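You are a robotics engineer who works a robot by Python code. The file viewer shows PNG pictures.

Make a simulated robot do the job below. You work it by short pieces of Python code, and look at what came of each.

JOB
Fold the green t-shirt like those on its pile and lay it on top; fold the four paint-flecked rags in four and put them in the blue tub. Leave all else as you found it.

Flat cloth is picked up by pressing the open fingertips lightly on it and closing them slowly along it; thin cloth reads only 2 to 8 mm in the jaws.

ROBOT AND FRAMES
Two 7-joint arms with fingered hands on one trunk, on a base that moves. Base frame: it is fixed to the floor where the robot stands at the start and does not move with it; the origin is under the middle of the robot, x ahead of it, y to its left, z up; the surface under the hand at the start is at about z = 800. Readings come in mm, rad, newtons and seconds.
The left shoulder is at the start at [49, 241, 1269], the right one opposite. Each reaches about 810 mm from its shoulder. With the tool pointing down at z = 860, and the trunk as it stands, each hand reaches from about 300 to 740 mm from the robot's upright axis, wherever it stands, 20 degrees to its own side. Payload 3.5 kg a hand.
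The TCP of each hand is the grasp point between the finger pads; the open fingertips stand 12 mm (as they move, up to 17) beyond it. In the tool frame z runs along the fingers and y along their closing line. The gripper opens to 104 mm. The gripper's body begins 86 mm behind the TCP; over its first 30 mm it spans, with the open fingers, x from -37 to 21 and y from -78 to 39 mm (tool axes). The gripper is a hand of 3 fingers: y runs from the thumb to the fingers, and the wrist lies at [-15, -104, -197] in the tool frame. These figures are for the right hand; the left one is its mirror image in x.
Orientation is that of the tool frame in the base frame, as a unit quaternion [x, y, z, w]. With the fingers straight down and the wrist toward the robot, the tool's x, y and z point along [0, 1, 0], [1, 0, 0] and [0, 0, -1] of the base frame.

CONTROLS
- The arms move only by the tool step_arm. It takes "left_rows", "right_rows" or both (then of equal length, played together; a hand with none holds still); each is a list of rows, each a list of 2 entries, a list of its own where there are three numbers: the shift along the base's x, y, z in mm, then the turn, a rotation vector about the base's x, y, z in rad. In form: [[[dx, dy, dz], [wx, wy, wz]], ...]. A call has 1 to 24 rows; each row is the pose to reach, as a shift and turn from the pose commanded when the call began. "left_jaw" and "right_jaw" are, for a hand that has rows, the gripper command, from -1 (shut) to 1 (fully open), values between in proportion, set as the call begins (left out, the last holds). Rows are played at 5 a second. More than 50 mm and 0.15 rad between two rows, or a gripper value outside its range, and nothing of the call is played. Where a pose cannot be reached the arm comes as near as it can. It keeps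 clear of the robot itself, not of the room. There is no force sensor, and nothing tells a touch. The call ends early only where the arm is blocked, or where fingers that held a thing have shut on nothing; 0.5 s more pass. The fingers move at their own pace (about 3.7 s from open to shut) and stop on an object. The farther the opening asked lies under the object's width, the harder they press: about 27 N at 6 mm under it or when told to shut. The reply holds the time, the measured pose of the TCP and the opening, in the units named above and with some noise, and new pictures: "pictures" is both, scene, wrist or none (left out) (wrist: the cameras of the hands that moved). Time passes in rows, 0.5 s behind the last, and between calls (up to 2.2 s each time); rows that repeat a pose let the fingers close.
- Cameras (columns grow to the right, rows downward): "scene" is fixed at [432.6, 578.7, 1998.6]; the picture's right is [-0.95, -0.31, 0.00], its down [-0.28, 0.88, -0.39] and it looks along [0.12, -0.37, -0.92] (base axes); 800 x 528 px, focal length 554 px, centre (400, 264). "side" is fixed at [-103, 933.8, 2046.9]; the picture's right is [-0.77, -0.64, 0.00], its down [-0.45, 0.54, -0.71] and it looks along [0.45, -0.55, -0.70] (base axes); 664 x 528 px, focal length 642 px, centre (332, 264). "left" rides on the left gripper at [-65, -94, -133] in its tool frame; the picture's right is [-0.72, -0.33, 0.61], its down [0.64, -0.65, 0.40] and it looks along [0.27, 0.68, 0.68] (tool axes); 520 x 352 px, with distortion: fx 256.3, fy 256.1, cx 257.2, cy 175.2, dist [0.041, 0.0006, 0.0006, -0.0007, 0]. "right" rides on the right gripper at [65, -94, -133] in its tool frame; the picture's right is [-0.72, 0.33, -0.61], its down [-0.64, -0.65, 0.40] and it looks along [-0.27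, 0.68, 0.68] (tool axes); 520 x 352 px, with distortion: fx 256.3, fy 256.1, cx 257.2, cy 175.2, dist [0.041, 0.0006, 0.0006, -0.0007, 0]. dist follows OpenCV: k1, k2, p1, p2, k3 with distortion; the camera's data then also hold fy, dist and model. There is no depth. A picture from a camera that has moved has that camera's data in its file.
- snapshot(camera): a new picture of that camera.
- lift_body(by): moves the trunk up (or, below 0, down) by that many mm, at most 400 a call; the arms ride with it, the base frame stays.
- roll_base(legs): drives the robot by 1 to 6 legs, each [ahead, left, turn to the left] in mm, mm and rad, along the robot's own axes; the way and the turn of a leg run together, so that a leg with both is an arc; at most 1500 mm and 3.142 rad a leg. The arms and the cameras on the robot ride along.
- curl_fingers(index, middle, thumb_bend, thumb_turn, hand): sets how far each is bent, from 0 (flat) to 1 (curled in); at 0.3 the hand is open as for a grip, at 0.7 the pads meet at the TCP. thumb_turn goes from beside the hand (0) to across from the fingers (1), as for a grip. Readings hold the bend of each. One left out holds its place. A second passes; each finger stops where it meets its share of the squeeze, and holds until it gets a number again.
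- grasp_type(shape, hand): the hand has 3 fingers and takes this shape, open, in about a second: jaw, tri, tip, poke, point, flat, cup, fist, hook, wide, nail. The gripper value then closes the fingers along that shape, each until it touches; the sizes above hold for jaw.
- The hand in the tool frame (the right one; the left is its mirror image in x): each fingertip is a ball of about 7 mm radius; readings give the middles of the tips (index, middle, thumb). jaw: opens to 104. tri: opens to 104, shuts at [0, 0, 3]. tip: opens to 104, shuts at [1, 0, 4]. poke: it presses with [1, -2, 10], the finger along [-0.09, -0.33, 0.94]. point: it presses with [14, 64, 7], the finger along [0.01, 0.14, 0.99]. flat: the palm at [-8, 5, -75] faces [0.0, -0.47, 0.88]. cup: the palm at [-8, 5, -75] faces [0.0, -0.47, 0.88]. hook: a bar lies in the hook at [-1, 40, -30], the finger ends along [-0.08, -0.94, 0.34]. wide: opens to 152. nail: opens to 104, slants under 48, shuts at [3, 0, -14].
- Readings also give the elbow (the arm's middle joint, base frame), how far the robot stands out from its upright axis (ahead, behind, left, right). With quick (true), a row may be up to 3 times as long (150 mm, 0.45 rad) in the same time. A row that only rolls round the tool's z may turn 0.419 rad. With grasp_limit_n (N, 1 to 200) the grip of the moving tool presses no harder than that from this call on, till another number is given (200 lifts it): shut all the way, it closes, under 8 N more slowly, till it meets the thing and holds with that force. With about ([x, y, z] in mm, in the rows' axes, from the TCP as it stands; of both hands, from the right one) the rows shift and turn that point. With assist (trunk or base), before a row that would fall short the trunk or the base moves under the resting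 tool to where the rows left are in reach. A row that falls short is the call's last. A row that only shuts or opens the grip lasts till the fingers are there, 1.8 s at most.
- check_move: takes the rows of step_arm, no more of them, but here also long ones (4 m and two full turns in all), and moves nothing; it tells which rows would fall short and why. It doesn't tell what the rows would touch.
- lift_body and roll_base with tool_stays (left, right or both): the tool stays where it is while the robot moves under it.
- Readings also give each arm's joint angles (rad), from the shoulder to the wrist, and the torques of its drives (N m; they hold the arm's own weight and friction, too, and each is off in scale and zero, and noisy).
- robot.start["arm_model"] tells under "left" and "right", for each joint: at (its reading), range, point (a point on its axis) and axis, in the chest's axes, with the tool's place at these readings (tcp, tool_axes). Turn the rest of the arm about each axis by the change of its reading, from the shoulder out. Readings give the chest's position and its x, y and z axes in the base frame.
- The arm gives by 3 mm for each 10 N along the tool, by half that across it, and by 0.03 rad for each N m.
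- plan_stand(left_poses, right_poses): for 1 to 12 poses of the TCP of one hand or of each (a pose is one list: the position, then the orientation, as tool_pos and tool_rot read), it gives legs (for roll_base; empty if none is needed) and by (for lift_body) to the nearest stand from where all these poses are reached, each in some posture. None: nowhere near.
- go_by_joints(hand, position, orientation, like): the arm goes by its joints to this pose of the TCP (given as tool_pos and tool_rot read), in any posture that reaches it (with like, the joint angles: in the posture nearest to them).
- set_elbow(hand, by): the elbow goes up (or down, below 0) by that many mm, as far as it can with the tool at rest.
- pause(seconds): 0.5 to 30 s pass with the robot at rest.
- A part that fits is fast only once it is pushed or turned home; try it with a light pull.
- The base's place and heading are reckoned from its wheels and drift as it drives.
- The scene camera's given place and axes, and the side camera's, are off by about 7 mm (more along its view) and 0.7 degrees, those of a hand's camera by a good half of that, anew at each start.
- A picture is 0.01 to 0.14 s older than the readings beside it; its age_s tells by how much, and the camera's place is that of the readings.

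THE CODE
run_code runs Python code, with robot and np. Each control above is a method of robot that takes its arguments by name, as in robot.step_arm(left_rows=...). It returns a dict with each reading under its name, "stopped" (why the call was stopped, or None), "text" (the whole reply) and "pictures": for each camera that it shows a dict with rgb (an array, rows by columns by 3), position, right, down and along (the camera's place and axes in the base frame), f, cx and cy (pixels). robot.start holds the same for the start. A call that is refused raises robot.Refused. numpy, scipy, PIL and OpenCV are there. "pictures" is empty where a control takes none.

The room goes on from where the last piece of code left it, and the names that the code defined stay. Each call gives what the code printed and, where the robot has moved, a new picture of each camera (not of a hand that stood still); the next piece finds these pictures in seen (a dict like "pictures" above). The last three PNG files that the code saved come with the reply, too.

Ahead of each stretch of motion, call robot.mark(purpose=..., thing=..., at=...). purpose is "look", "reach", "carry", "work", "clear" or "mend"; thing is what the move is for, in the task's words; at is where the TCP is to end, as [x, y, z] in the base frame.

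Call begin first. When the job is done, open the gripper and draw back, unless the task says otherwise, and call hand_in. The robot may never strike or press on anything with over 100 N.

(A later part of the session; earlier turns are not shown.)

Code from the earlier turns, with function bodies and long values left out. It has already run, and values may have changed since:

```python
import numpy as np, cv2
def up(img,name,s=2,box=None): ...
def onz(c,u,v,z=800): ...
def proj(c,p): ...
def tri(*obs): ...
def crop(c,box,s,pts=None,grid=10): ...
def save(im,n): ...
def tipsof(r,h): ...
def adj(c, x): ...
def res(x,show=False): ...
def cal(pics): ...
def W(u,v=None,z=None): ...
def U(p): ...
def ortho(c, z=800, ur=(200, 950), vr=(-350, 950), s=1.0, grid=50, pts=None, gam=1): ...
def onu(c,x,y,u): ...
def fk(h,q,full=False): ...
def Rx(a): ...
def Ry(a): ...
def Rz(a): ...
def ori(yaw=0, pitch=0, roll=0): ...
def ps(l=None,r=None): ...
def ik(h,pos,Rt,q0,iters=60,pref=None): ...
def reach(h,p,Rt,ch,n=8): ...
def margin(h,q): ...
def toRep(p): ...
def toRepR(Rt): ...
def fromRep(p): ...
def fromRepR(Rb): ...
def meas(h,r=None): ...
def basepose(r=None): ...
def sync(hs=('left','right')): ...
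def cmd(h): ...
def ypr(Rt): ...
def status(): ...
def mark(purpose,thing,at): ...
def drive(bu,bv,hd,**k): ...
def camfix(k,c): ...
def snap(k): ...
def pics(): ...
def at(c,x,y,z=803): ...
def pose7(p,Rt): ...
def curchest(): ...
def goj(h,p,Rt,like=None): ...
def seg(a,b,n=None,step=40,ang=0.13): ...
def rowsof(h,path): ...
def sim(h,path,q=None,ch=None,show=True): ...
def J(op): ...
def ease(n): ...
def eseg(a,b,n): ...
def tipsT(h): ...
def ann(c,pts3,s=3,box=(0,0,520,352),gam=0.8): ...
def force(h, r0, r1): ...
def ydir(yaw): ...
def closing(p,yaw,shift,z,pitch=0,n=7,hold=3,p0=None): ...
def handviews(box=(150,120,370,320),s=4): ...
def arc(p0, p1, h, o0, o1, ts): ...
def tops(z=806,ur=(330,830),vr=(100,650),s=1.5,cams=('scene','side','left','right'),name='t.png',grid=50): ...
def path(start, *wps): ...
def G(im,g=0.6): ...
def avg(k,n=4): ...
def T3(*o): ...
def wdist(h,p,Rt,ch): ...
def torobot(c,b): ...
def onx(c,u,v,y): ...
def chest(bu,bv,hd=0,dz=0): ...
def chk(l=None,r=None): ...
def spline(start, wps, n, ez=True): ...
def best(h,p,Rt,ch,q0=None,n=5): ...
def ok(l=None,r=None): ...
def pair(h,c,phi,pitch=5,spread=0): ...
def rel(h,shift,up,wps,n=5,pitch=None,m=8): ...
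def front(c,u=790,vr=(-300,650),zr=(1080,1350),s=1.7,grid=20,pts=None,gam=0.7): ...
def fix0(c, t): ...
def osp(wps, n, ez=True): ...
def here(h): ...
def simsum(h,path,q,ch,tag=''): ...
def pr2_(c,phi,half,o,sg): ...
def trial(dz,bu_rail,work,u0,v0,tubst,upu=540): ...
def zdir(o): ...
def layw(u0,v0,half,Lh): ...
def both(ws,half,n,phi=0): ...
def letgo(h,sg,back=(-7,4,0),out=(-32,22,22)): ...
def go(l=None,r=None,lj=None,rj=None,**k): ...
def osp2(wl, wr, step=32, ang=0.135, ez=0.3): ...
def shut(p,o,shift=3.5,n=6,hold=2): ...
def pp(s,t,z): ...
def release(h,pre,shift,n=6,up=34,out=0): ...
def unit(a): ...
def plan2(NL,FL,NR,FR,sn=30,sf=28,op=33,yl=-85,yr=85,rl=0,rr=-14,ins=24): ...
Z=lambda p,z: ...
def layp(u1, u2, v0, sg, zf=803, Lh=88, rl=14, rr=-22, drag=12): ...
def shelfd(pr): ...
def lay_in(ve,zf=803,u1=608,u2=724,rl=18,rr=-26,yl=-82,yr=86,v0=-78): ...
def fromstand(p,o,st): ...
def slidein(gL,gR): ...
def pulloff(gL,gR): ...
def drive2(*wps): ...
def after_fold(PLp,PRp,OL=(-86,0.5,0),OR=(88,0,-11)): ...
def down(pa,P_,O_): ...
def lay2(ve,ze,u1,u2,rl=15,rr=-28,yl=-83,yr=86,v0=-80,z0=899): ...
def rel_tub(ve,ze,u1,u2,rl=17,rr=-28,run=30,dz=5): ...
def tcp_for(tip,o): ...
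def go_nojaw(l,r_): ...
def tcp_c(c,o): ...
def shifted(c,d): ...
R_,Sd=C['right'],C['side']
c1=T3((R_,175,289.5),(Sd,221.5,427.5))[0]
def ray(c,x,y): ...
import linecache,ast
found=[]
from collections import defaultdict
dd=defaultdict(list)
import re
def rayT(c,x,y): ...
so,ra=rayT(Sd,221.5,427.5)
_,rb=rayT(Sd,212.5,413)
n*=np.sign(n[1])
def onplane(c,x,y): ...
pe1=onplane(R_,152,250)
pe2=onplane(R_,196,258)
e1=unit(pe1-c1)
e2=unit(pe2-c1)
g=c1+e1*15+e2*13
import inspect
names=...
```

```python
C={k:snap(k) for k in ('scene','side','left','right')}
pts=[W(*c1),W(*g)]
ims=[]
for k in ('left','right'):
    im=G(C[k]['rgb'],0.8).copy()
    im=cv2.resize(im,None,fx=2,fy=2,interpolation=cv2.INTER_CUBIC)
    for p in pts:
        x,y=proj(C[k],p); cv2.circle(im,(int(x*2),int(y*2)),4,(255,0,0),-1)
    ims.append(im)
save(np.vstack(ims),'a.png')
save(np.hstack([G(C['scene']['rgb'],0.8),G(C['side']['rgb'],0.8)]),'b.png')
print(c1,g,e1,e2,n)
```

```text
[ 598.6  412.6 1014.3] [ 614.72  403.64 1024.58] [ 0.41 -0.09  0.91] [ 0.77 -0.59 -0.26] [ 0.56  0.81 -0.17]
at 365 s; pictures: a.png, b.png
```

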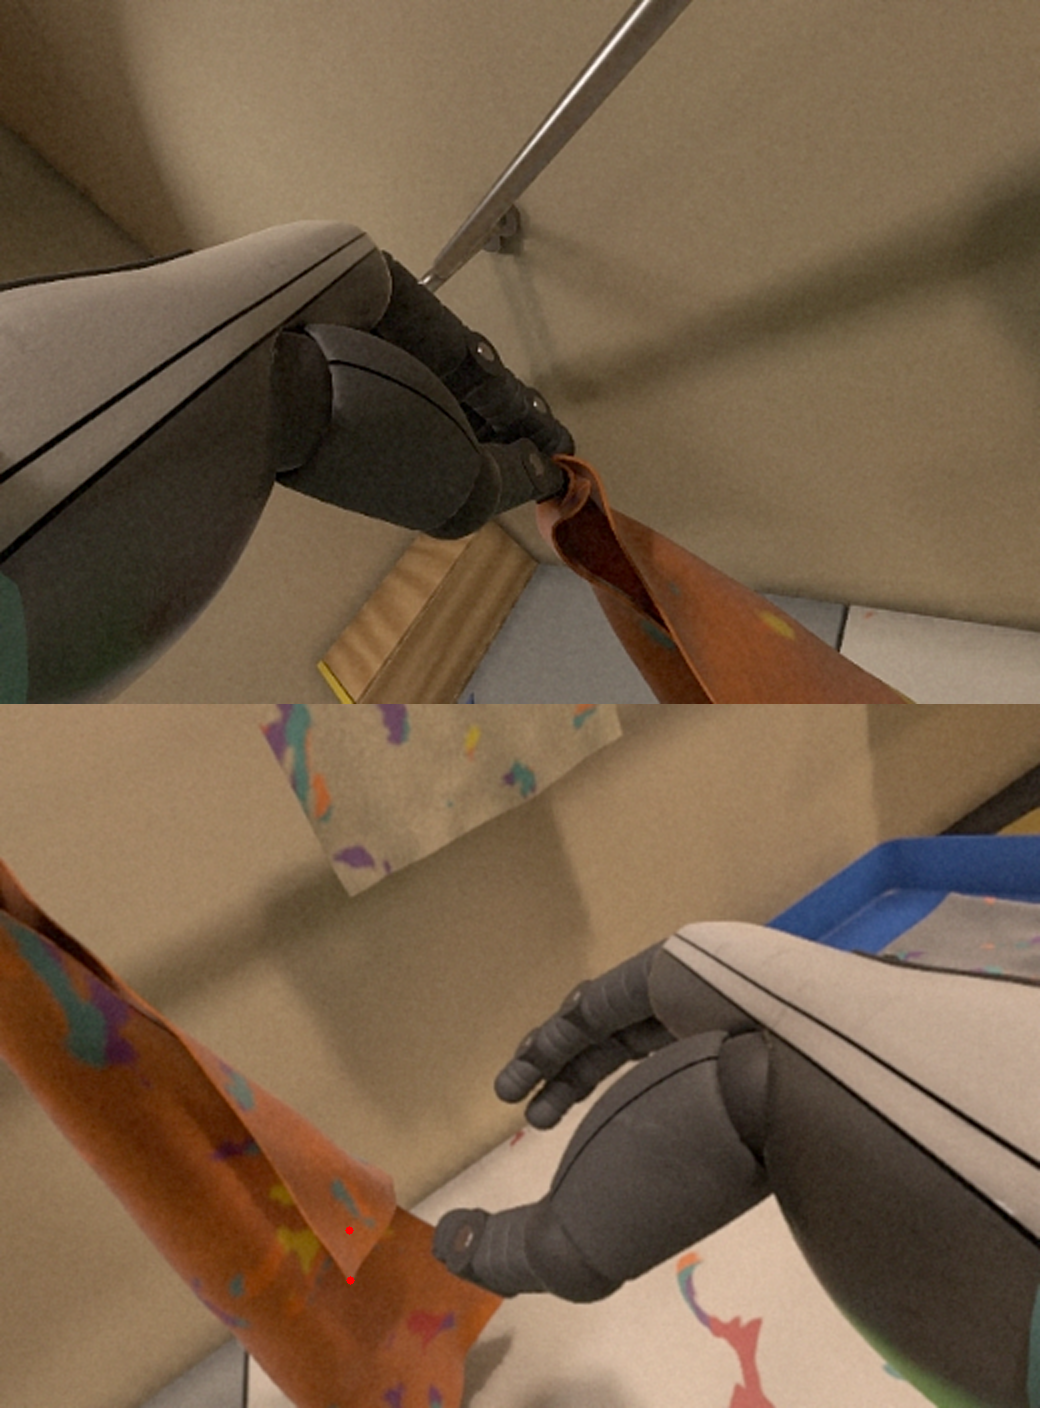

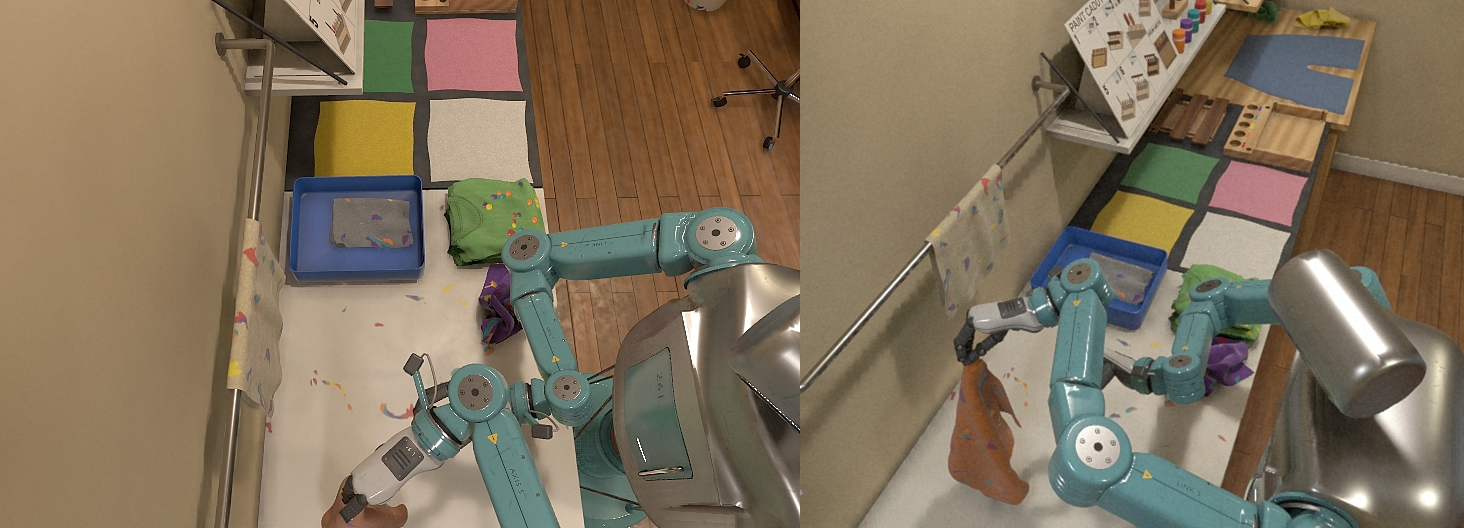

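```python
og=(-70,10,70)
g=c1+16*e1+15*e2
print(g,zdir(og),ori(*og)[:,1])
pre=g-42*zdir(og)
pr=osp([here('right'),(pre,og)],6)
if ok(r=pr):
    mark('reach','orange rag, second corner',g)
    go(r=pr)
    status()
C={k:snap(k) for k in ('scene','side','left','right')}
im=cv2.resize(G(C['right']['rgb'],0.8),None,fx=2,fy=2,interpolation=cv2.INTER_CUBIC)
for p in (c1,g,g-22*ori(*og)[:,1],g+22*ori(*og)[:,1]):
    x,y=proj(C['right'],W(*p)); cv2.circle(im,(int(x*2),int(y*2)),4,(255,0,0),-1)
save(im,'a.png')
save(crop(C['side'],(120,320,330,528),4,[proj(C['side'],W(*c1))]),'b.png')
```

```text
[ 616.66  402.38 1024.97] [ 0.9   0.27 -0.34] [ 0.34 -0.93  0.17]
t 366.7 stopped: None base [ 27.8 296.7  -0.3] chest [  77.  298. 1201.] bow 7.6
  left [ 660.2  424.  1220.5] [42.  35.7 -0.1] cmd [ 660.  425. 1220.] open 0.0 q [ 2.02  0.15 -1.61  1.39  0.61 -1.97  1.63] elb [ 385.  555. 1292.]
  right [ 579.2  389.8 1038.8] [-70.3   9.9  70.1] cmd [ 578.7  391.2 1039.1] open 45.4 q [ 1.12 -0.23 -1.44  1.43 -0.49 -1.95  2.68] elb [ 339.  153. 1045.]
at 367 s; pictures: scene, right, side, a.png, b.png
```

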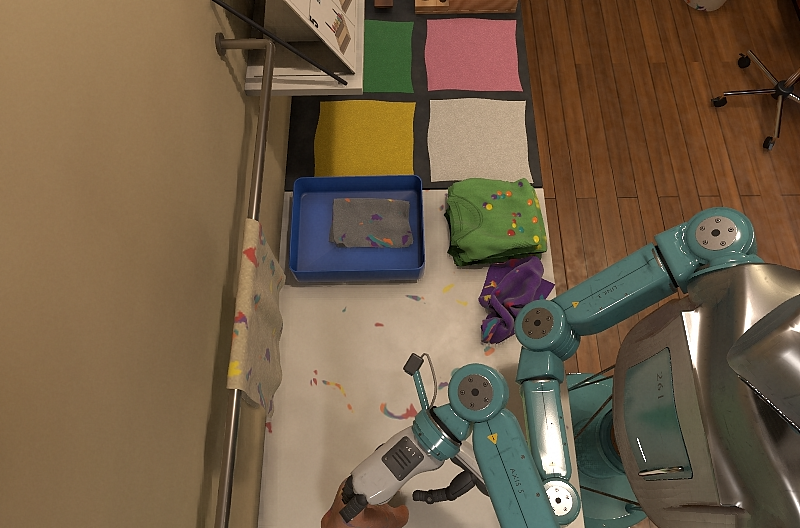

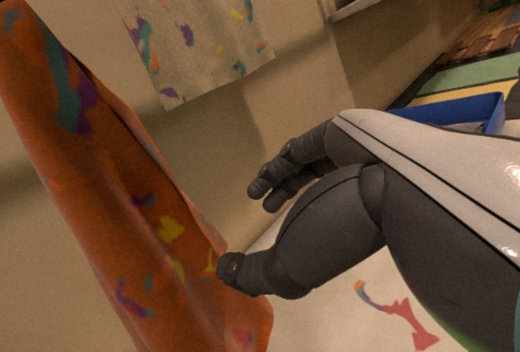

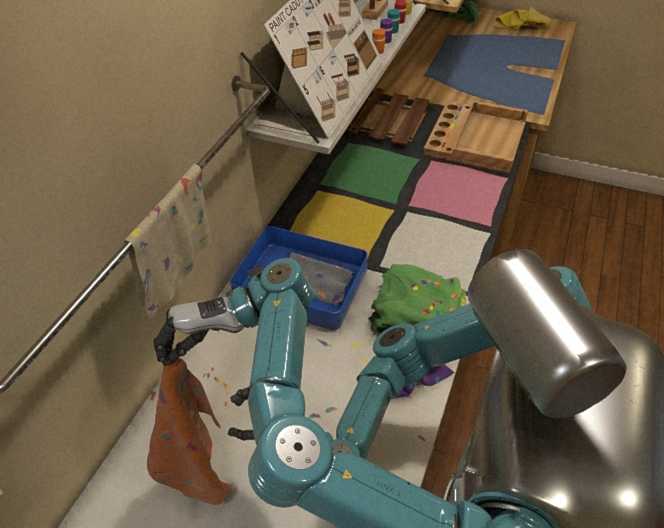

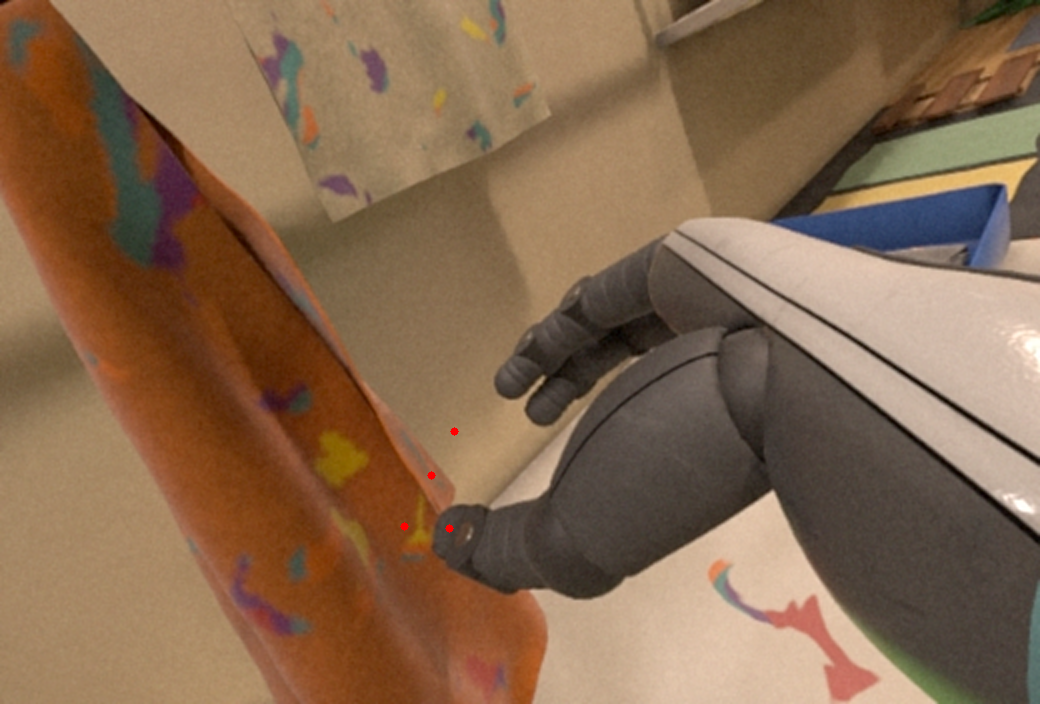

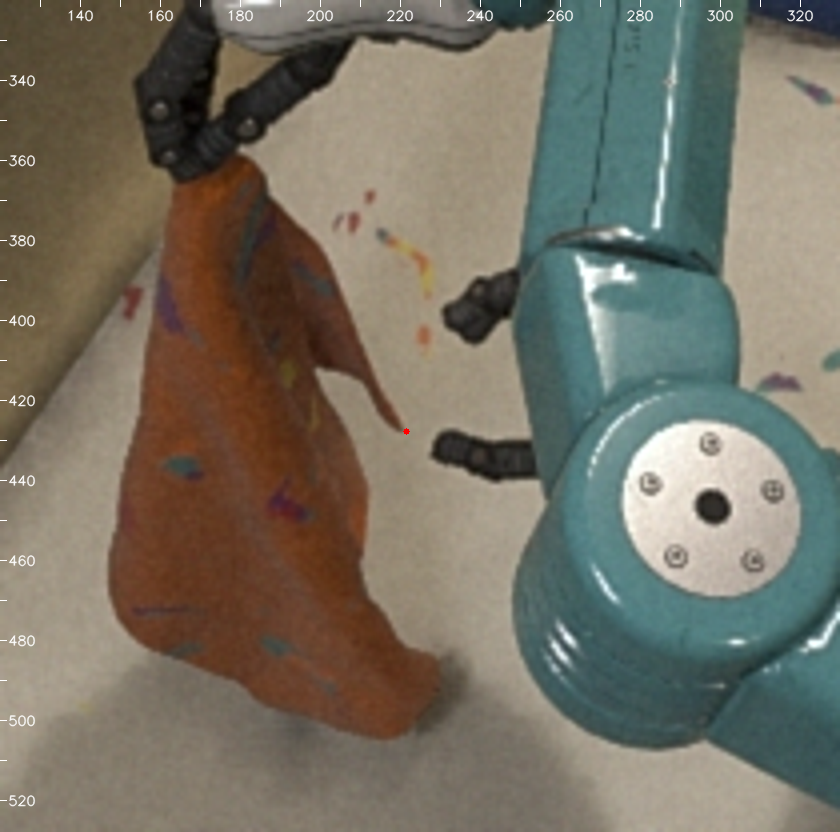

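```python
pr=osp([here('right'),(g,og)],4)
if ok(r=pr):
    go(r=pr)
    status()
C={k:snap(k) for k in ('scene','side','left','right')}
im=cv2.resize(G(C['right']['rgb'],0.8),None,fx=2,fy=2,interpolation=cv2.INTER_CUBIC)
for p in (c1,g):
    x,y=proj(C['right'],W(*p)); cv2.circle(im,(int(x*2),int(y*2)),4,(255,0,0),-1)
save(im,'a.png')
save(crop(C['side'],(120,320,330,528),4,[proj(C['side'],W(*c1))]),'b.png')
```

```text
t 368.0 stopped: None base [ 27.8 296.7  -0.3] chest [  77.  298. 1201.] bow 7.6
  left [ 660.2  424.1 1220.5] [42.  35.7 -0.1] cmd [ 660.  425. 1220.] open 0.0 q [ 2.02  0.15 -1.61  1.39  0.61 -1.97  1.63] elb [ 385.  555. 1292.]
  right [ 616.9  401.5 1025. ] [-70.2   9.9  70.1] cmd [ 616.7  402.4 1025. ] open 45.4 q [ 1.13 -0.29 -1.41  1.21 -0.48 -1.79  2.73] elb [ 335.  170. 1051.]
at 368 s; pictures: scene, right, side, a.png, b.png
```

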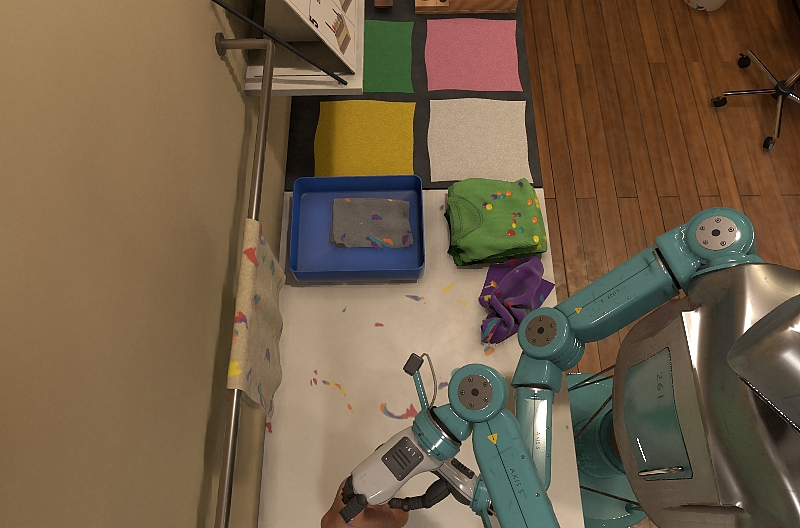

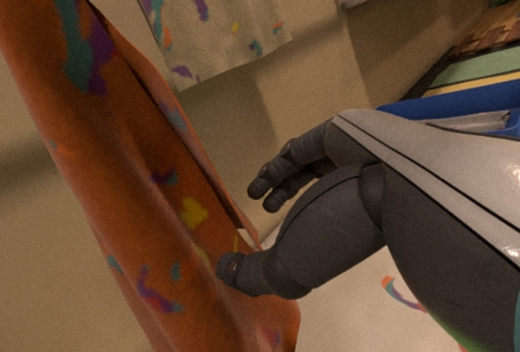

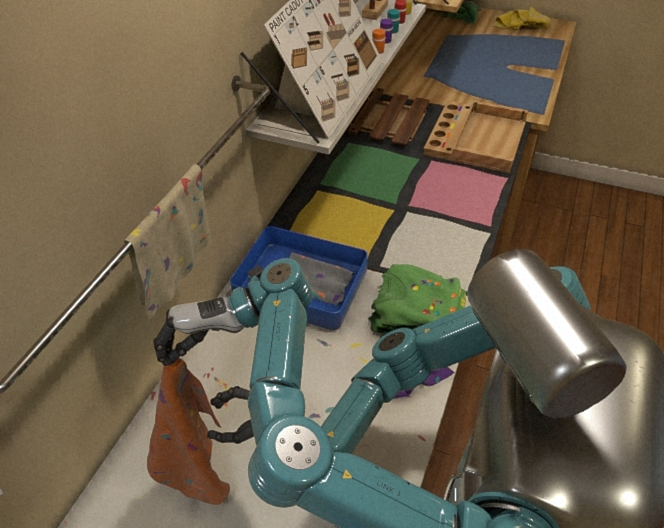

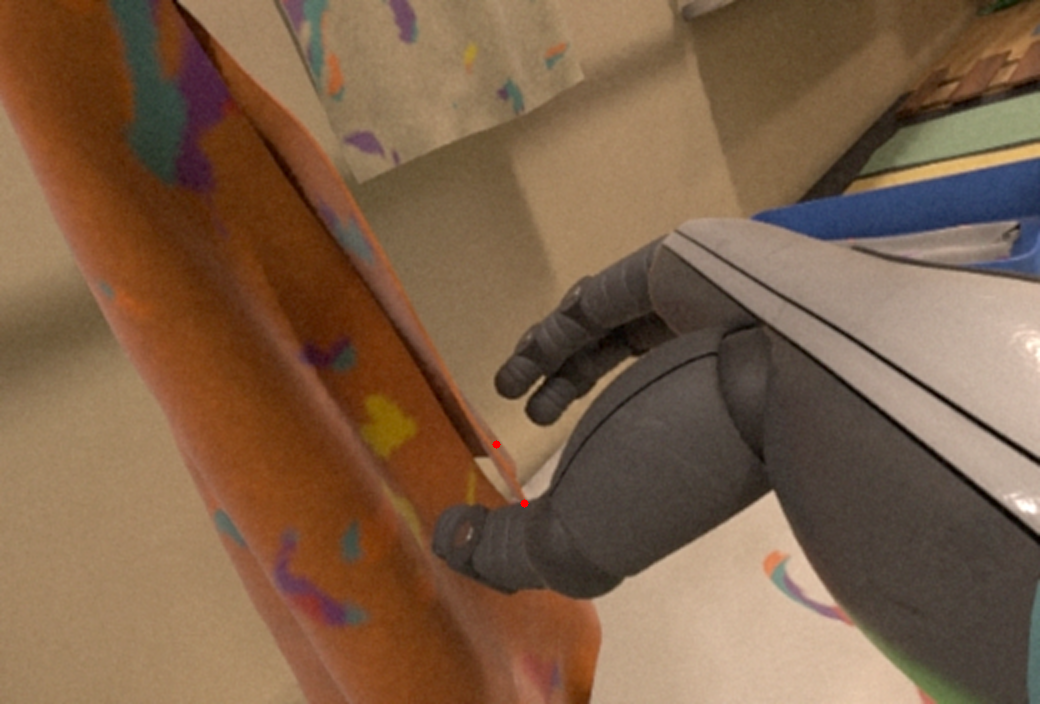

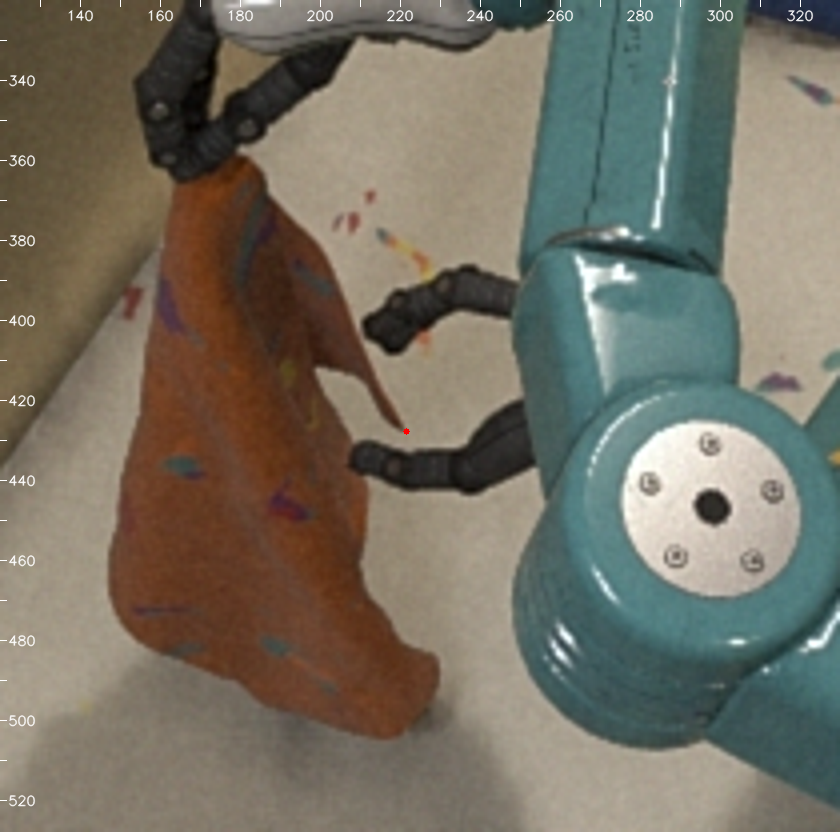

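```python
g2=g+2*e1+2*zdir(og)
go(r=[(g2,ori(*og))]*8,rj=0)
status()
C={k:snap(k) for k in ('scene','side','left','right')}
im=cv2.resize(G(C['right']['rgb'],0.8),None,fx=2,fy=2,interpolation=cv2.INTER_CUBIC)
save(im,'a.png')
save(crop(C['side'],(120,320,330,528),4),'b.png')
```

```text
t 370.1 stopped: None base [ 27.8 296.7  -0.3] chest [  77.  298. 1201.] bow 7.6
  left [ 660.3  424.1 1220.5] [42.  35.7 -0.1] cmd [ 660.  425. 1220.] open 0.0 q [ 2.02  0.16 -1.61  1.39  0.61 -1.97  1.63] elb [ 385.  555. 1292.]
  right [ 619.8  401.5 1026. ] [-70.2   9.9  70.1] cmd [ 619.3  402.7 1026.1] open 2.7 q [ 1.14 -0.29 -1.4   1.2  -0.48 -1.78  2.73] elb [ 336.  171. 1052.]
at 371 s; pictures: scene, right, side, a.png, b.png
```

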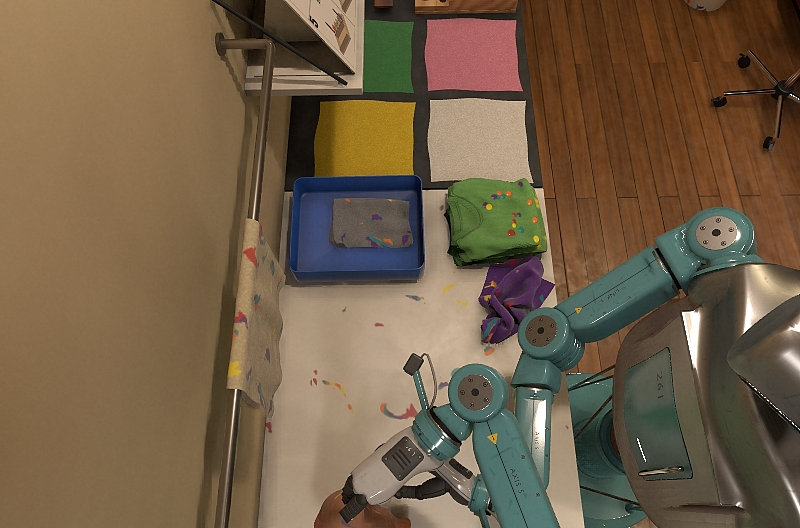

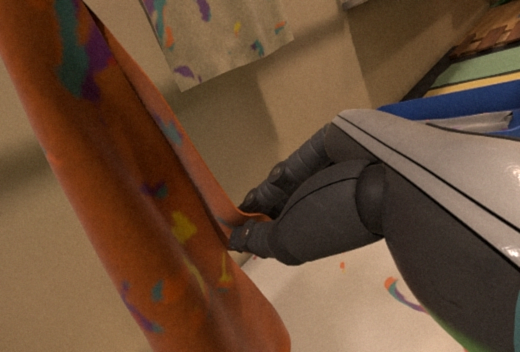

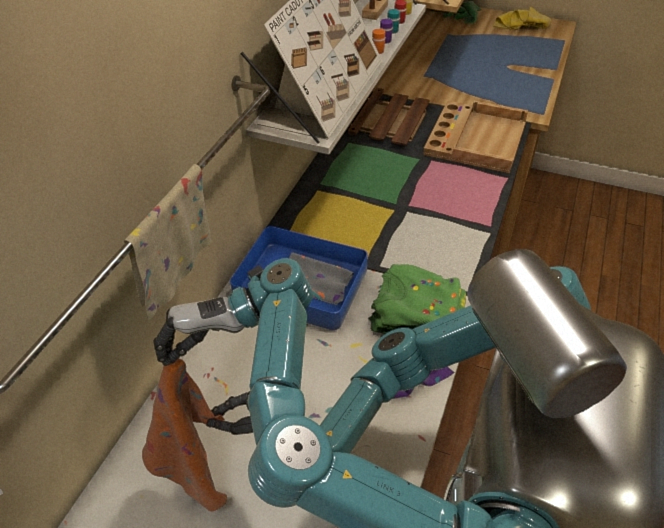

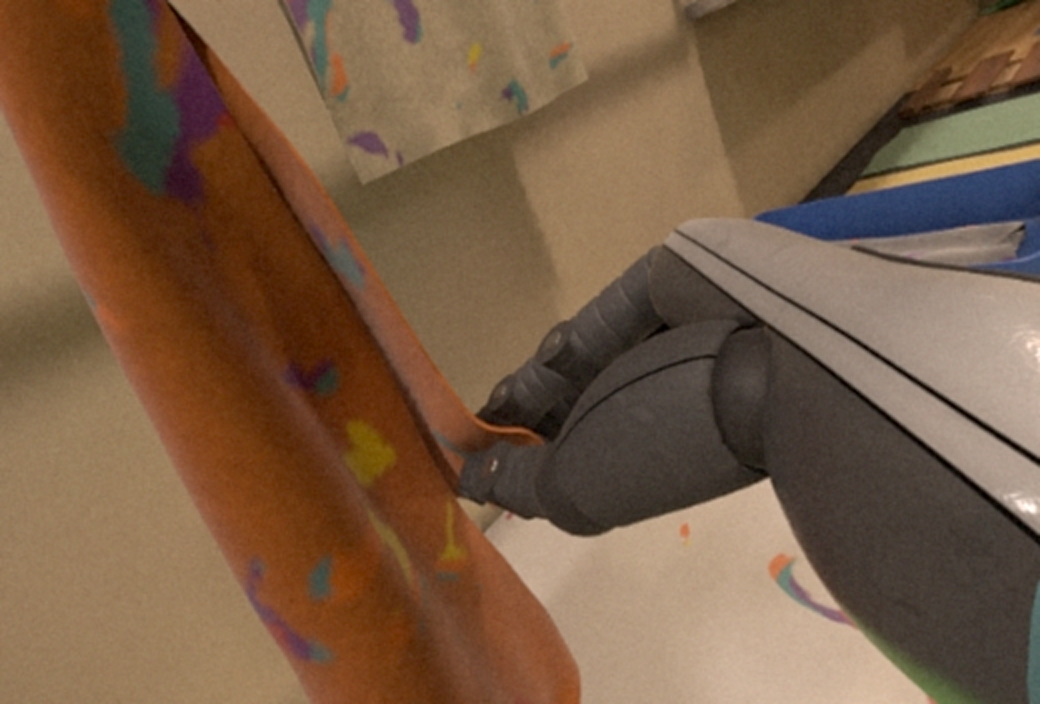

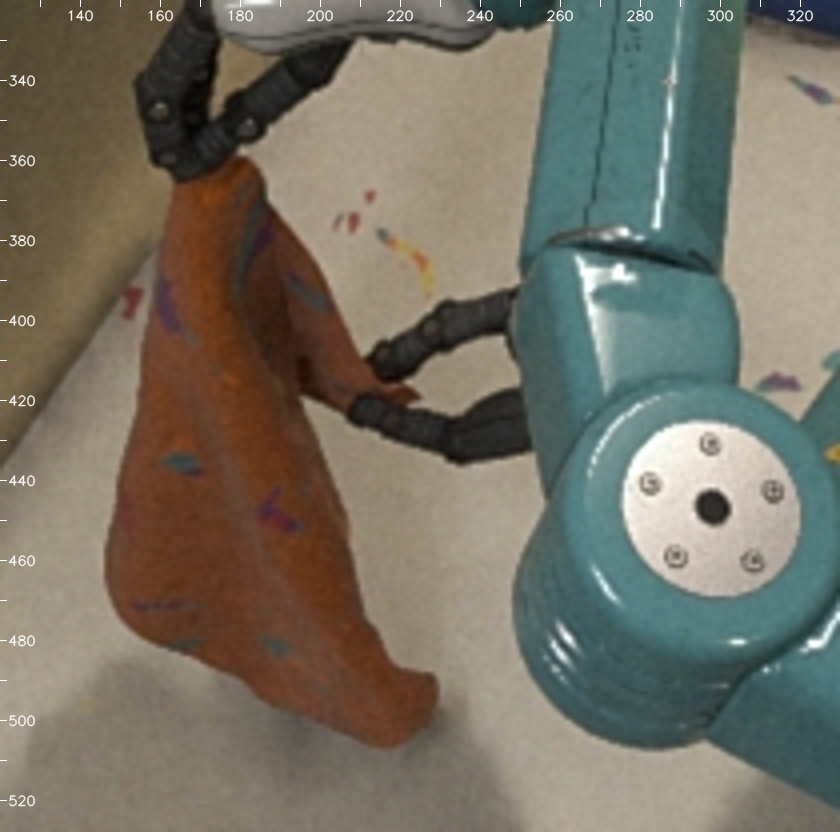

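```python
def spreadp(L1,R1,oL,oR,n=18):
    L0,oL0=here('left');R0_,oR0=here('right')
    d0=L0-R0_;d1=np.array(L1,float)-R1
    wl=[];wr=[]
    for t in np.linspace(0,1,6):
        d=unit((1-t)*d0+t*d1)*((1-t)*np.linalg.norm(d0)+t*np.linalg.norm(d1)-6*np.sin(np.pi*t))
        L=L0+(np.array(L1)-L0)*np.array([t,t,t**2])
        wl.append((L,tuple(np.array(oL0)+(np.array(oL)-oL0)*t)))
        wr.append((L-d,tuple(np.array(oR0)+(np.array(oR)-oR0)*t)))
    return wl,wr
for oL,oR in (((-70,0,0),(-20,10,15)),((-65,15,10),(-25,15,25)),((-60,20,15),(-30,20,30))):
    wl,wr=spreadp((478,349,1175),(478,154,1175),oL,oR)
    pl,pr=osp2(wl,wr)
    print(oL,oR,len(pl),ok(l=pl,r=pr))
    simsum('left',pl,None,curchest());simsum('right',pr,None,curchest())
```

```text
(-70, 0, 0) (-20, 10, 15) 17 True
 left err 0 margin 0.06 at 0 / 17 [ 2.02  0.22 -1.58  1.5   0.63 -1.95  1.61] end [ 1.86  0.6  -1.18  1.79  1.78 -1.35  0.05] elbow zmin [ 358.  684. 1250.]
 right err 61 margin 0.03 at 10 / 17 [ 0.72 -0.37 -0.34  2.32 -0.58 -1.98  0.7 ] end [ 0.77 -0.37 -0.21  2.39 -0.55 -1.98  0.2 ] elbow zmin [280. 132. 970.]
(-65, 15, 10) (-25, 15, 25) 15 True
 left err 0 margin 0.06 at 0 / 15 [ 2.03  0.22 -1.59  1.51  0.62 -1.95  1.61] end [ 1.9   0.8  -1.28  2.12  1.52 -1.02  0.28] elbow zmin [ 323.  734. 1251.]
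 right err 41 margin 0.03 at 14 / 15 [ 0.75 -0.37 -0.21  2.48 -0.51 -1.98  0.32] end [ 0.75 -0.37 -0.21  2.48 -0.51 -1.98  0.32] elbow zmin [280. 127. 968.]
right hand would fall short: row 13, 14 (row 13: joint 4 at its end (1 is at the shoulder); short by 8.0 mm and 0.017 rad; the last pose is in reach with the trunk moved by -50.0 mm; with assist the robot looks for a place from which the rows are in reach)
left fingertips at the last pose, as now bent (base frame): [[344.0, 469.0, 1171.0], [355.0, 480.0, 1174.0], [345.0, 479.0, 1172.0]]
right fingertips at the last pose, as now bent (base frame): [[410.0, 294.0, 1175.0], [408.0, 280.0, 1166.0], [402.0, 289.0, 1170.0]]
(-60, 20, 15) (-30, 20, 30) 14 False
 left err 0 margin 0.05 at 0 / 14 [ 2.03  0.21 -1.59  1.51  0.62 -1.95  1.61] end [ 1.94  0.83 -1.35  2.26  1.25 -0.99  0.55] elbow zmin [ 315.  741. 1257.]
 right err 31 margin 0.03 at 10 / 14 [ 0.73 -0.32 -0.35  2.48 -0.57 -1.98  0.64] end [ 0.78 -0.37 -0.26  2.48 -0.57 -1.98  0.39] elbow zmin [284. 110. 966.]
at 372 s; pictures: scene, side
```

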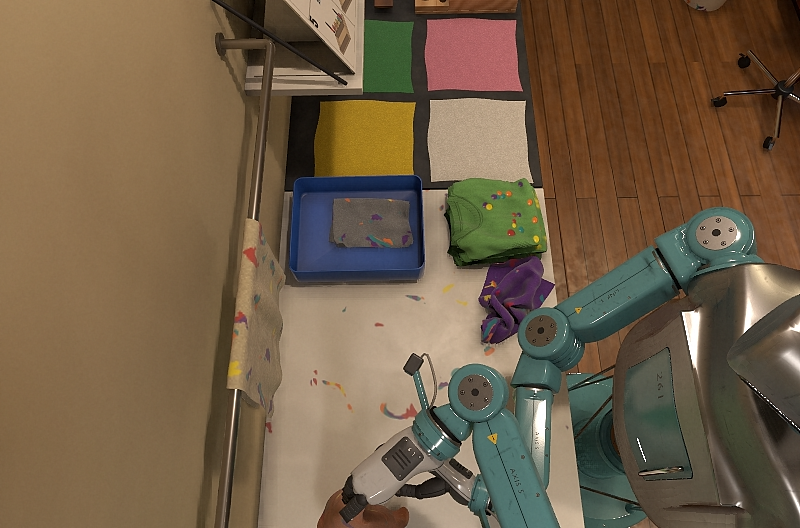

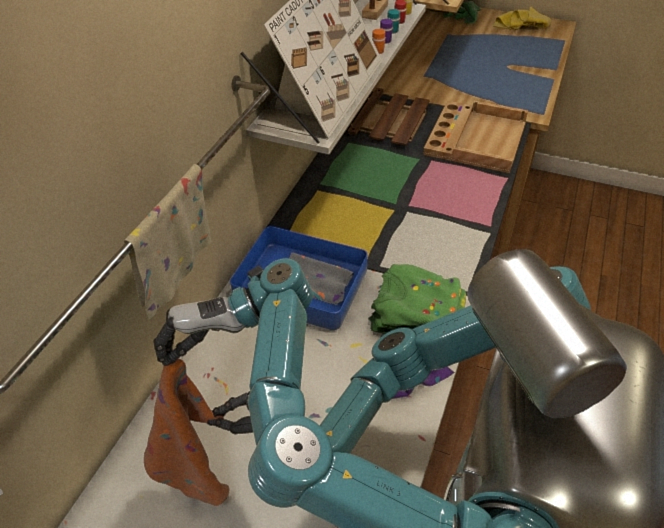

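```python
for oL,oR in (((-70,0,0),(-25,-5,20)),((-70,0,0),(-30,-10,25)),((-70,0,0),(-35,-12,35)),((-70,0,0),(-15,-10,15))):
    wl,wr=spreadp((478,349,1175),(478,154,1175),oL,oR)
    pl,pr=osp2(wl,wr)
    print(oL,oR,len(pl),ok(l=pl,r=pr))
    simsum('right',pr,None,curchest())
print([ (j['range']) for j in robot.start['arm_model']['right']['joints']] if 'joints' in robot.start['arm_model']['right'] else robot.start['arm_model']['right'].keys())
```

```text
(-70, 0, 0) (-25, -5, 20) 17 True
 right err 95 margin 0.03 at 9 / 17 [ 0.69 -0.37 -0.34  2.28 -0.54 -1.98  0.95] end [ 0.78 -0.37 -0.09  2.28 -0.43 -1.98  0.39] elbow zmin [283. 117. 967.]
(-70, 0, 0) (-30, -10, 25) 17 True
 right err 99 margin 0.03 at 9 / 17 [ 0.68 -0.37 -0.34  2.28 -0.54 -1.98  1.04] end [ 0.76 -0.37 -0.06  2.28 -0.38 -1.98  0.54] elbow zmin [280. 117. 965.]
(-70, 0, 0) (-35, -12, 35) 17 True
 right err 85 margin 0.03 at 10 / 17 [ 0.67 -0.37 -0.28  2.36 -0.49 -1.98  1.05] end [ 0.7  -0.37 -0.05  2.38 -0.3  -1.98  0.74] elbow zmin [270. 137. 963.]
(-70, 0, 0) (-15, -10, 15) 17 True
 right err 0 margin 0.03 at 8 / 17 [ 1.19  0.38 -0.92  2.23  0.38 -1.98  2.05] end [ 1.67  0.66 -0.87  2.05  1.35 -1.98  1.58] elbow zmin [ 353.   79. 1040.]
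dict_keys(['at', 'range', 'point', 'axis', 'slides', 'tcp', 'tool_axes'])
at 372 s; pictures: scene, side
```

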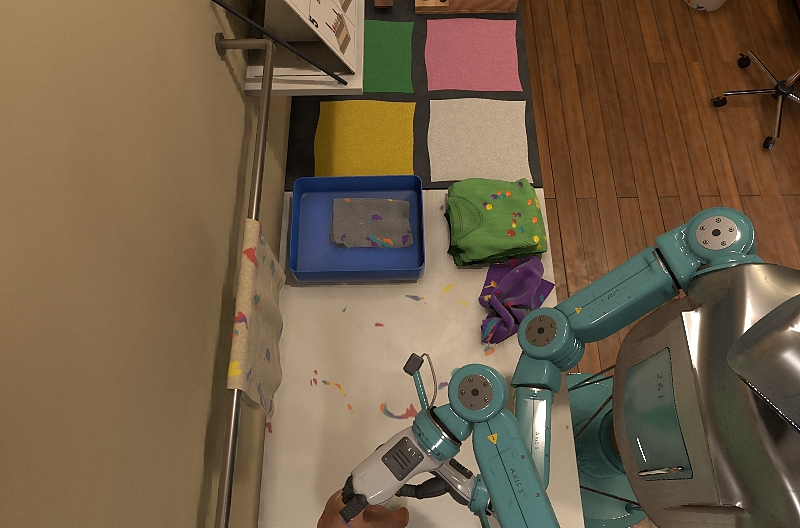

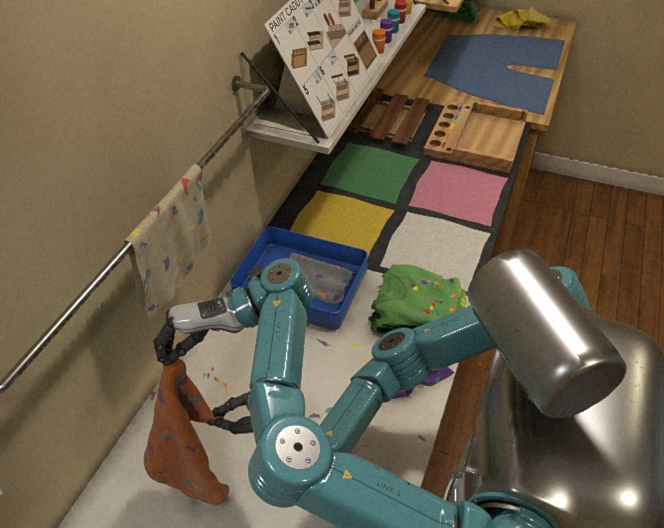

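```python
def spreadp(L1,R1,oLs,oRs):
    L0,oL0=here('left');R0_,oR0=here('right')
    d0=L0-R0_;d1=np.array(L1,float)-R1
    wl=[];wr=[];m=len(oRs)
    oLs=[oL0]+list(oLs);oRs=[oR0]+list(oRs)
    for i,t in enumerate(np.linspace(0,1,m+1)):
        d=unit((1-t)*d0+t*d1)*((1-t)*np.linalg.norm(d0)+t*np.linalg.norm(d1)-6*np.sin(np.pi*t))
        L=L0+(np.array(L1)-L0)*np.array([t,t,t**2])
        wl.append((L,oLs[i]));wr.append((L-d,oRs[i]))
    return wl,wr
oLs=[(20,28,0),(-3,21,0),(-26,14,0),(-48,7,0),(-70,0,0)]
for oRs in ([(-50,4,68),(-33,0,60),(-22,-4,50),(-17,-6,40),(-15,-6,32)],[(-48,4,68),(-28,0,60),(-14,-4,50),(-9,-6,40),(-8,-6,30)],[(-48,0,68),(-30,-8,62),(-22,-12,52),(-20,-14,44),(-20,-15,38)]):
    wl,wr=spreadp((478,349,1175),(478,154,1175),oLs,oRs)
    pl,pr=osp2(wl,wr)
    print(len(pl),ok(l=pl,r=pr))
    simsum('right',pr,None,curchest())
    print(np.array([x[5] for x in sim('right',pr,None,curchest(),False)]))
```

```text
17 True
 right err 0 margin 0.21 at 9 / 17 [ 1.32  0.82 -1.04  2.3   0.75 -1.31  2.09] end [ 1.65  0.92 -0.93  2.24  1.35 -1.58  1.72] elbow zmin [ 349.   65. 1032.]
[-1.77 -1.74 -1.69 -1.63 -1.56 -1.49 -1.43 -1.37 -1.33 -1.31 -1.33 -1.37 -1.41 -1.46 -1.5  -1.55 -1.58]
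17 True
 right err 0 margin 0.23 at 0 / 17 [ 1.12 -0.17 -1.4   1.41 -0.46 -1.77  2.69] end [ 1.75  0.97 -1.05  2.19  1.45 -1.47  1.57] elbow zmin [ 350.   60. 1032.]
[-1.77 -1.73 -1.67 -1.59 -1.5  -1.4  -1.3  -1.2  -1.13 -1.1  -1.13 -1.17 -1.24 -1.3  -1.36 -1.42 -1.47]
17 True
 right err 0 margin 0.23 at 0 / 17 [ 1.12 -0.17 -1.39  1.41 -0.45 -1.76  2.7 ] end [ 1.59  0.94 -0.87  2.21  1.42 -1.57  1.86] elbow zmin [ 346.   24. 1030.]
[-1.76 -1.72 -1.67 -1.59 -1.5  -1.4  -1.32 -1.28 -1.27 -1.28 -1.32 -1.36 -1.41 -1.46 -1.5  -1.54 -1.57]
at 372 s; pictures: scene, side
```

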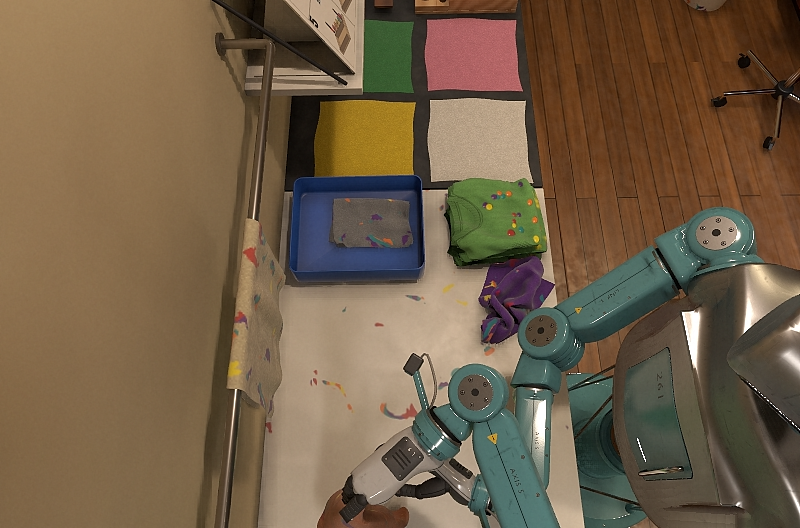

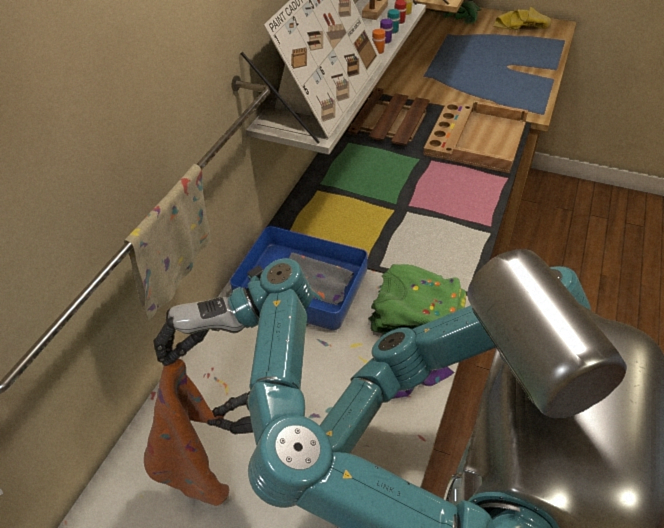

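```python
oRs=[(-48,4,68),(-28,0,60),(-14,-4,48),(-9,-5,36),(-8,-5,25)]
wl,wr=spreadp((478,349,1175),(478,154,1175),oLs,oRs)
pl,pr=osp2(wl,wr,step=28)
print(len(pl),[round(np.linalg.norm(a[0]-b[0])) for a,b in zip(pl,pr)])
if ok(l=pl,r=pr):
    mark('work','orange rag, spread by two corners',(478,154,1175))
    go(l=pl,r=pr)
    status()
C={k:snap(k) for k in ('scene','side','left','right')}
save(np.vstack([cv2.resize(G(C[k]['rgb'],0.8),None,fx=2,fy=2,interpolation=cv2.INTER_CUBIC) for k in ('left','right')]),'a.png')
save(np.hstack([front(C[k],478,(60,440),(780,1240),1.6) for k in ('side','left','right')]),'b.png')
```

```text
17 [199, 197, 196, 195, 194, 193, 192, 191, 191, 191, 191, 191, 192, 193, 194, 195, 195]
t 375.9 stopped: None base [ 27.8 296.7  -0.3] chest [  77.  297. 1202.] bow 7.5
  left [ 477.6  345.1 1176.8] [-70.4   0.7  -0.2] cmd [ 478.  349. 1175.] open 0.0 q [ 1.84  0.58 -1.16  1.79  1.78 -1.36  0.05] elb [ 360.  681. 1248.]
  right [ 477.   154.9 1174.8] [-7.9 -4.9 25.2] cmd [ 478.  154. 1175.] open 0.0 q [ 1.78  0.92 -1.07  2.18  1.43 -1.54  1.55] elb [ 297. -167. 1231.]
at 376 s; pictures: scene, right, left, side, a.png, b.png
```

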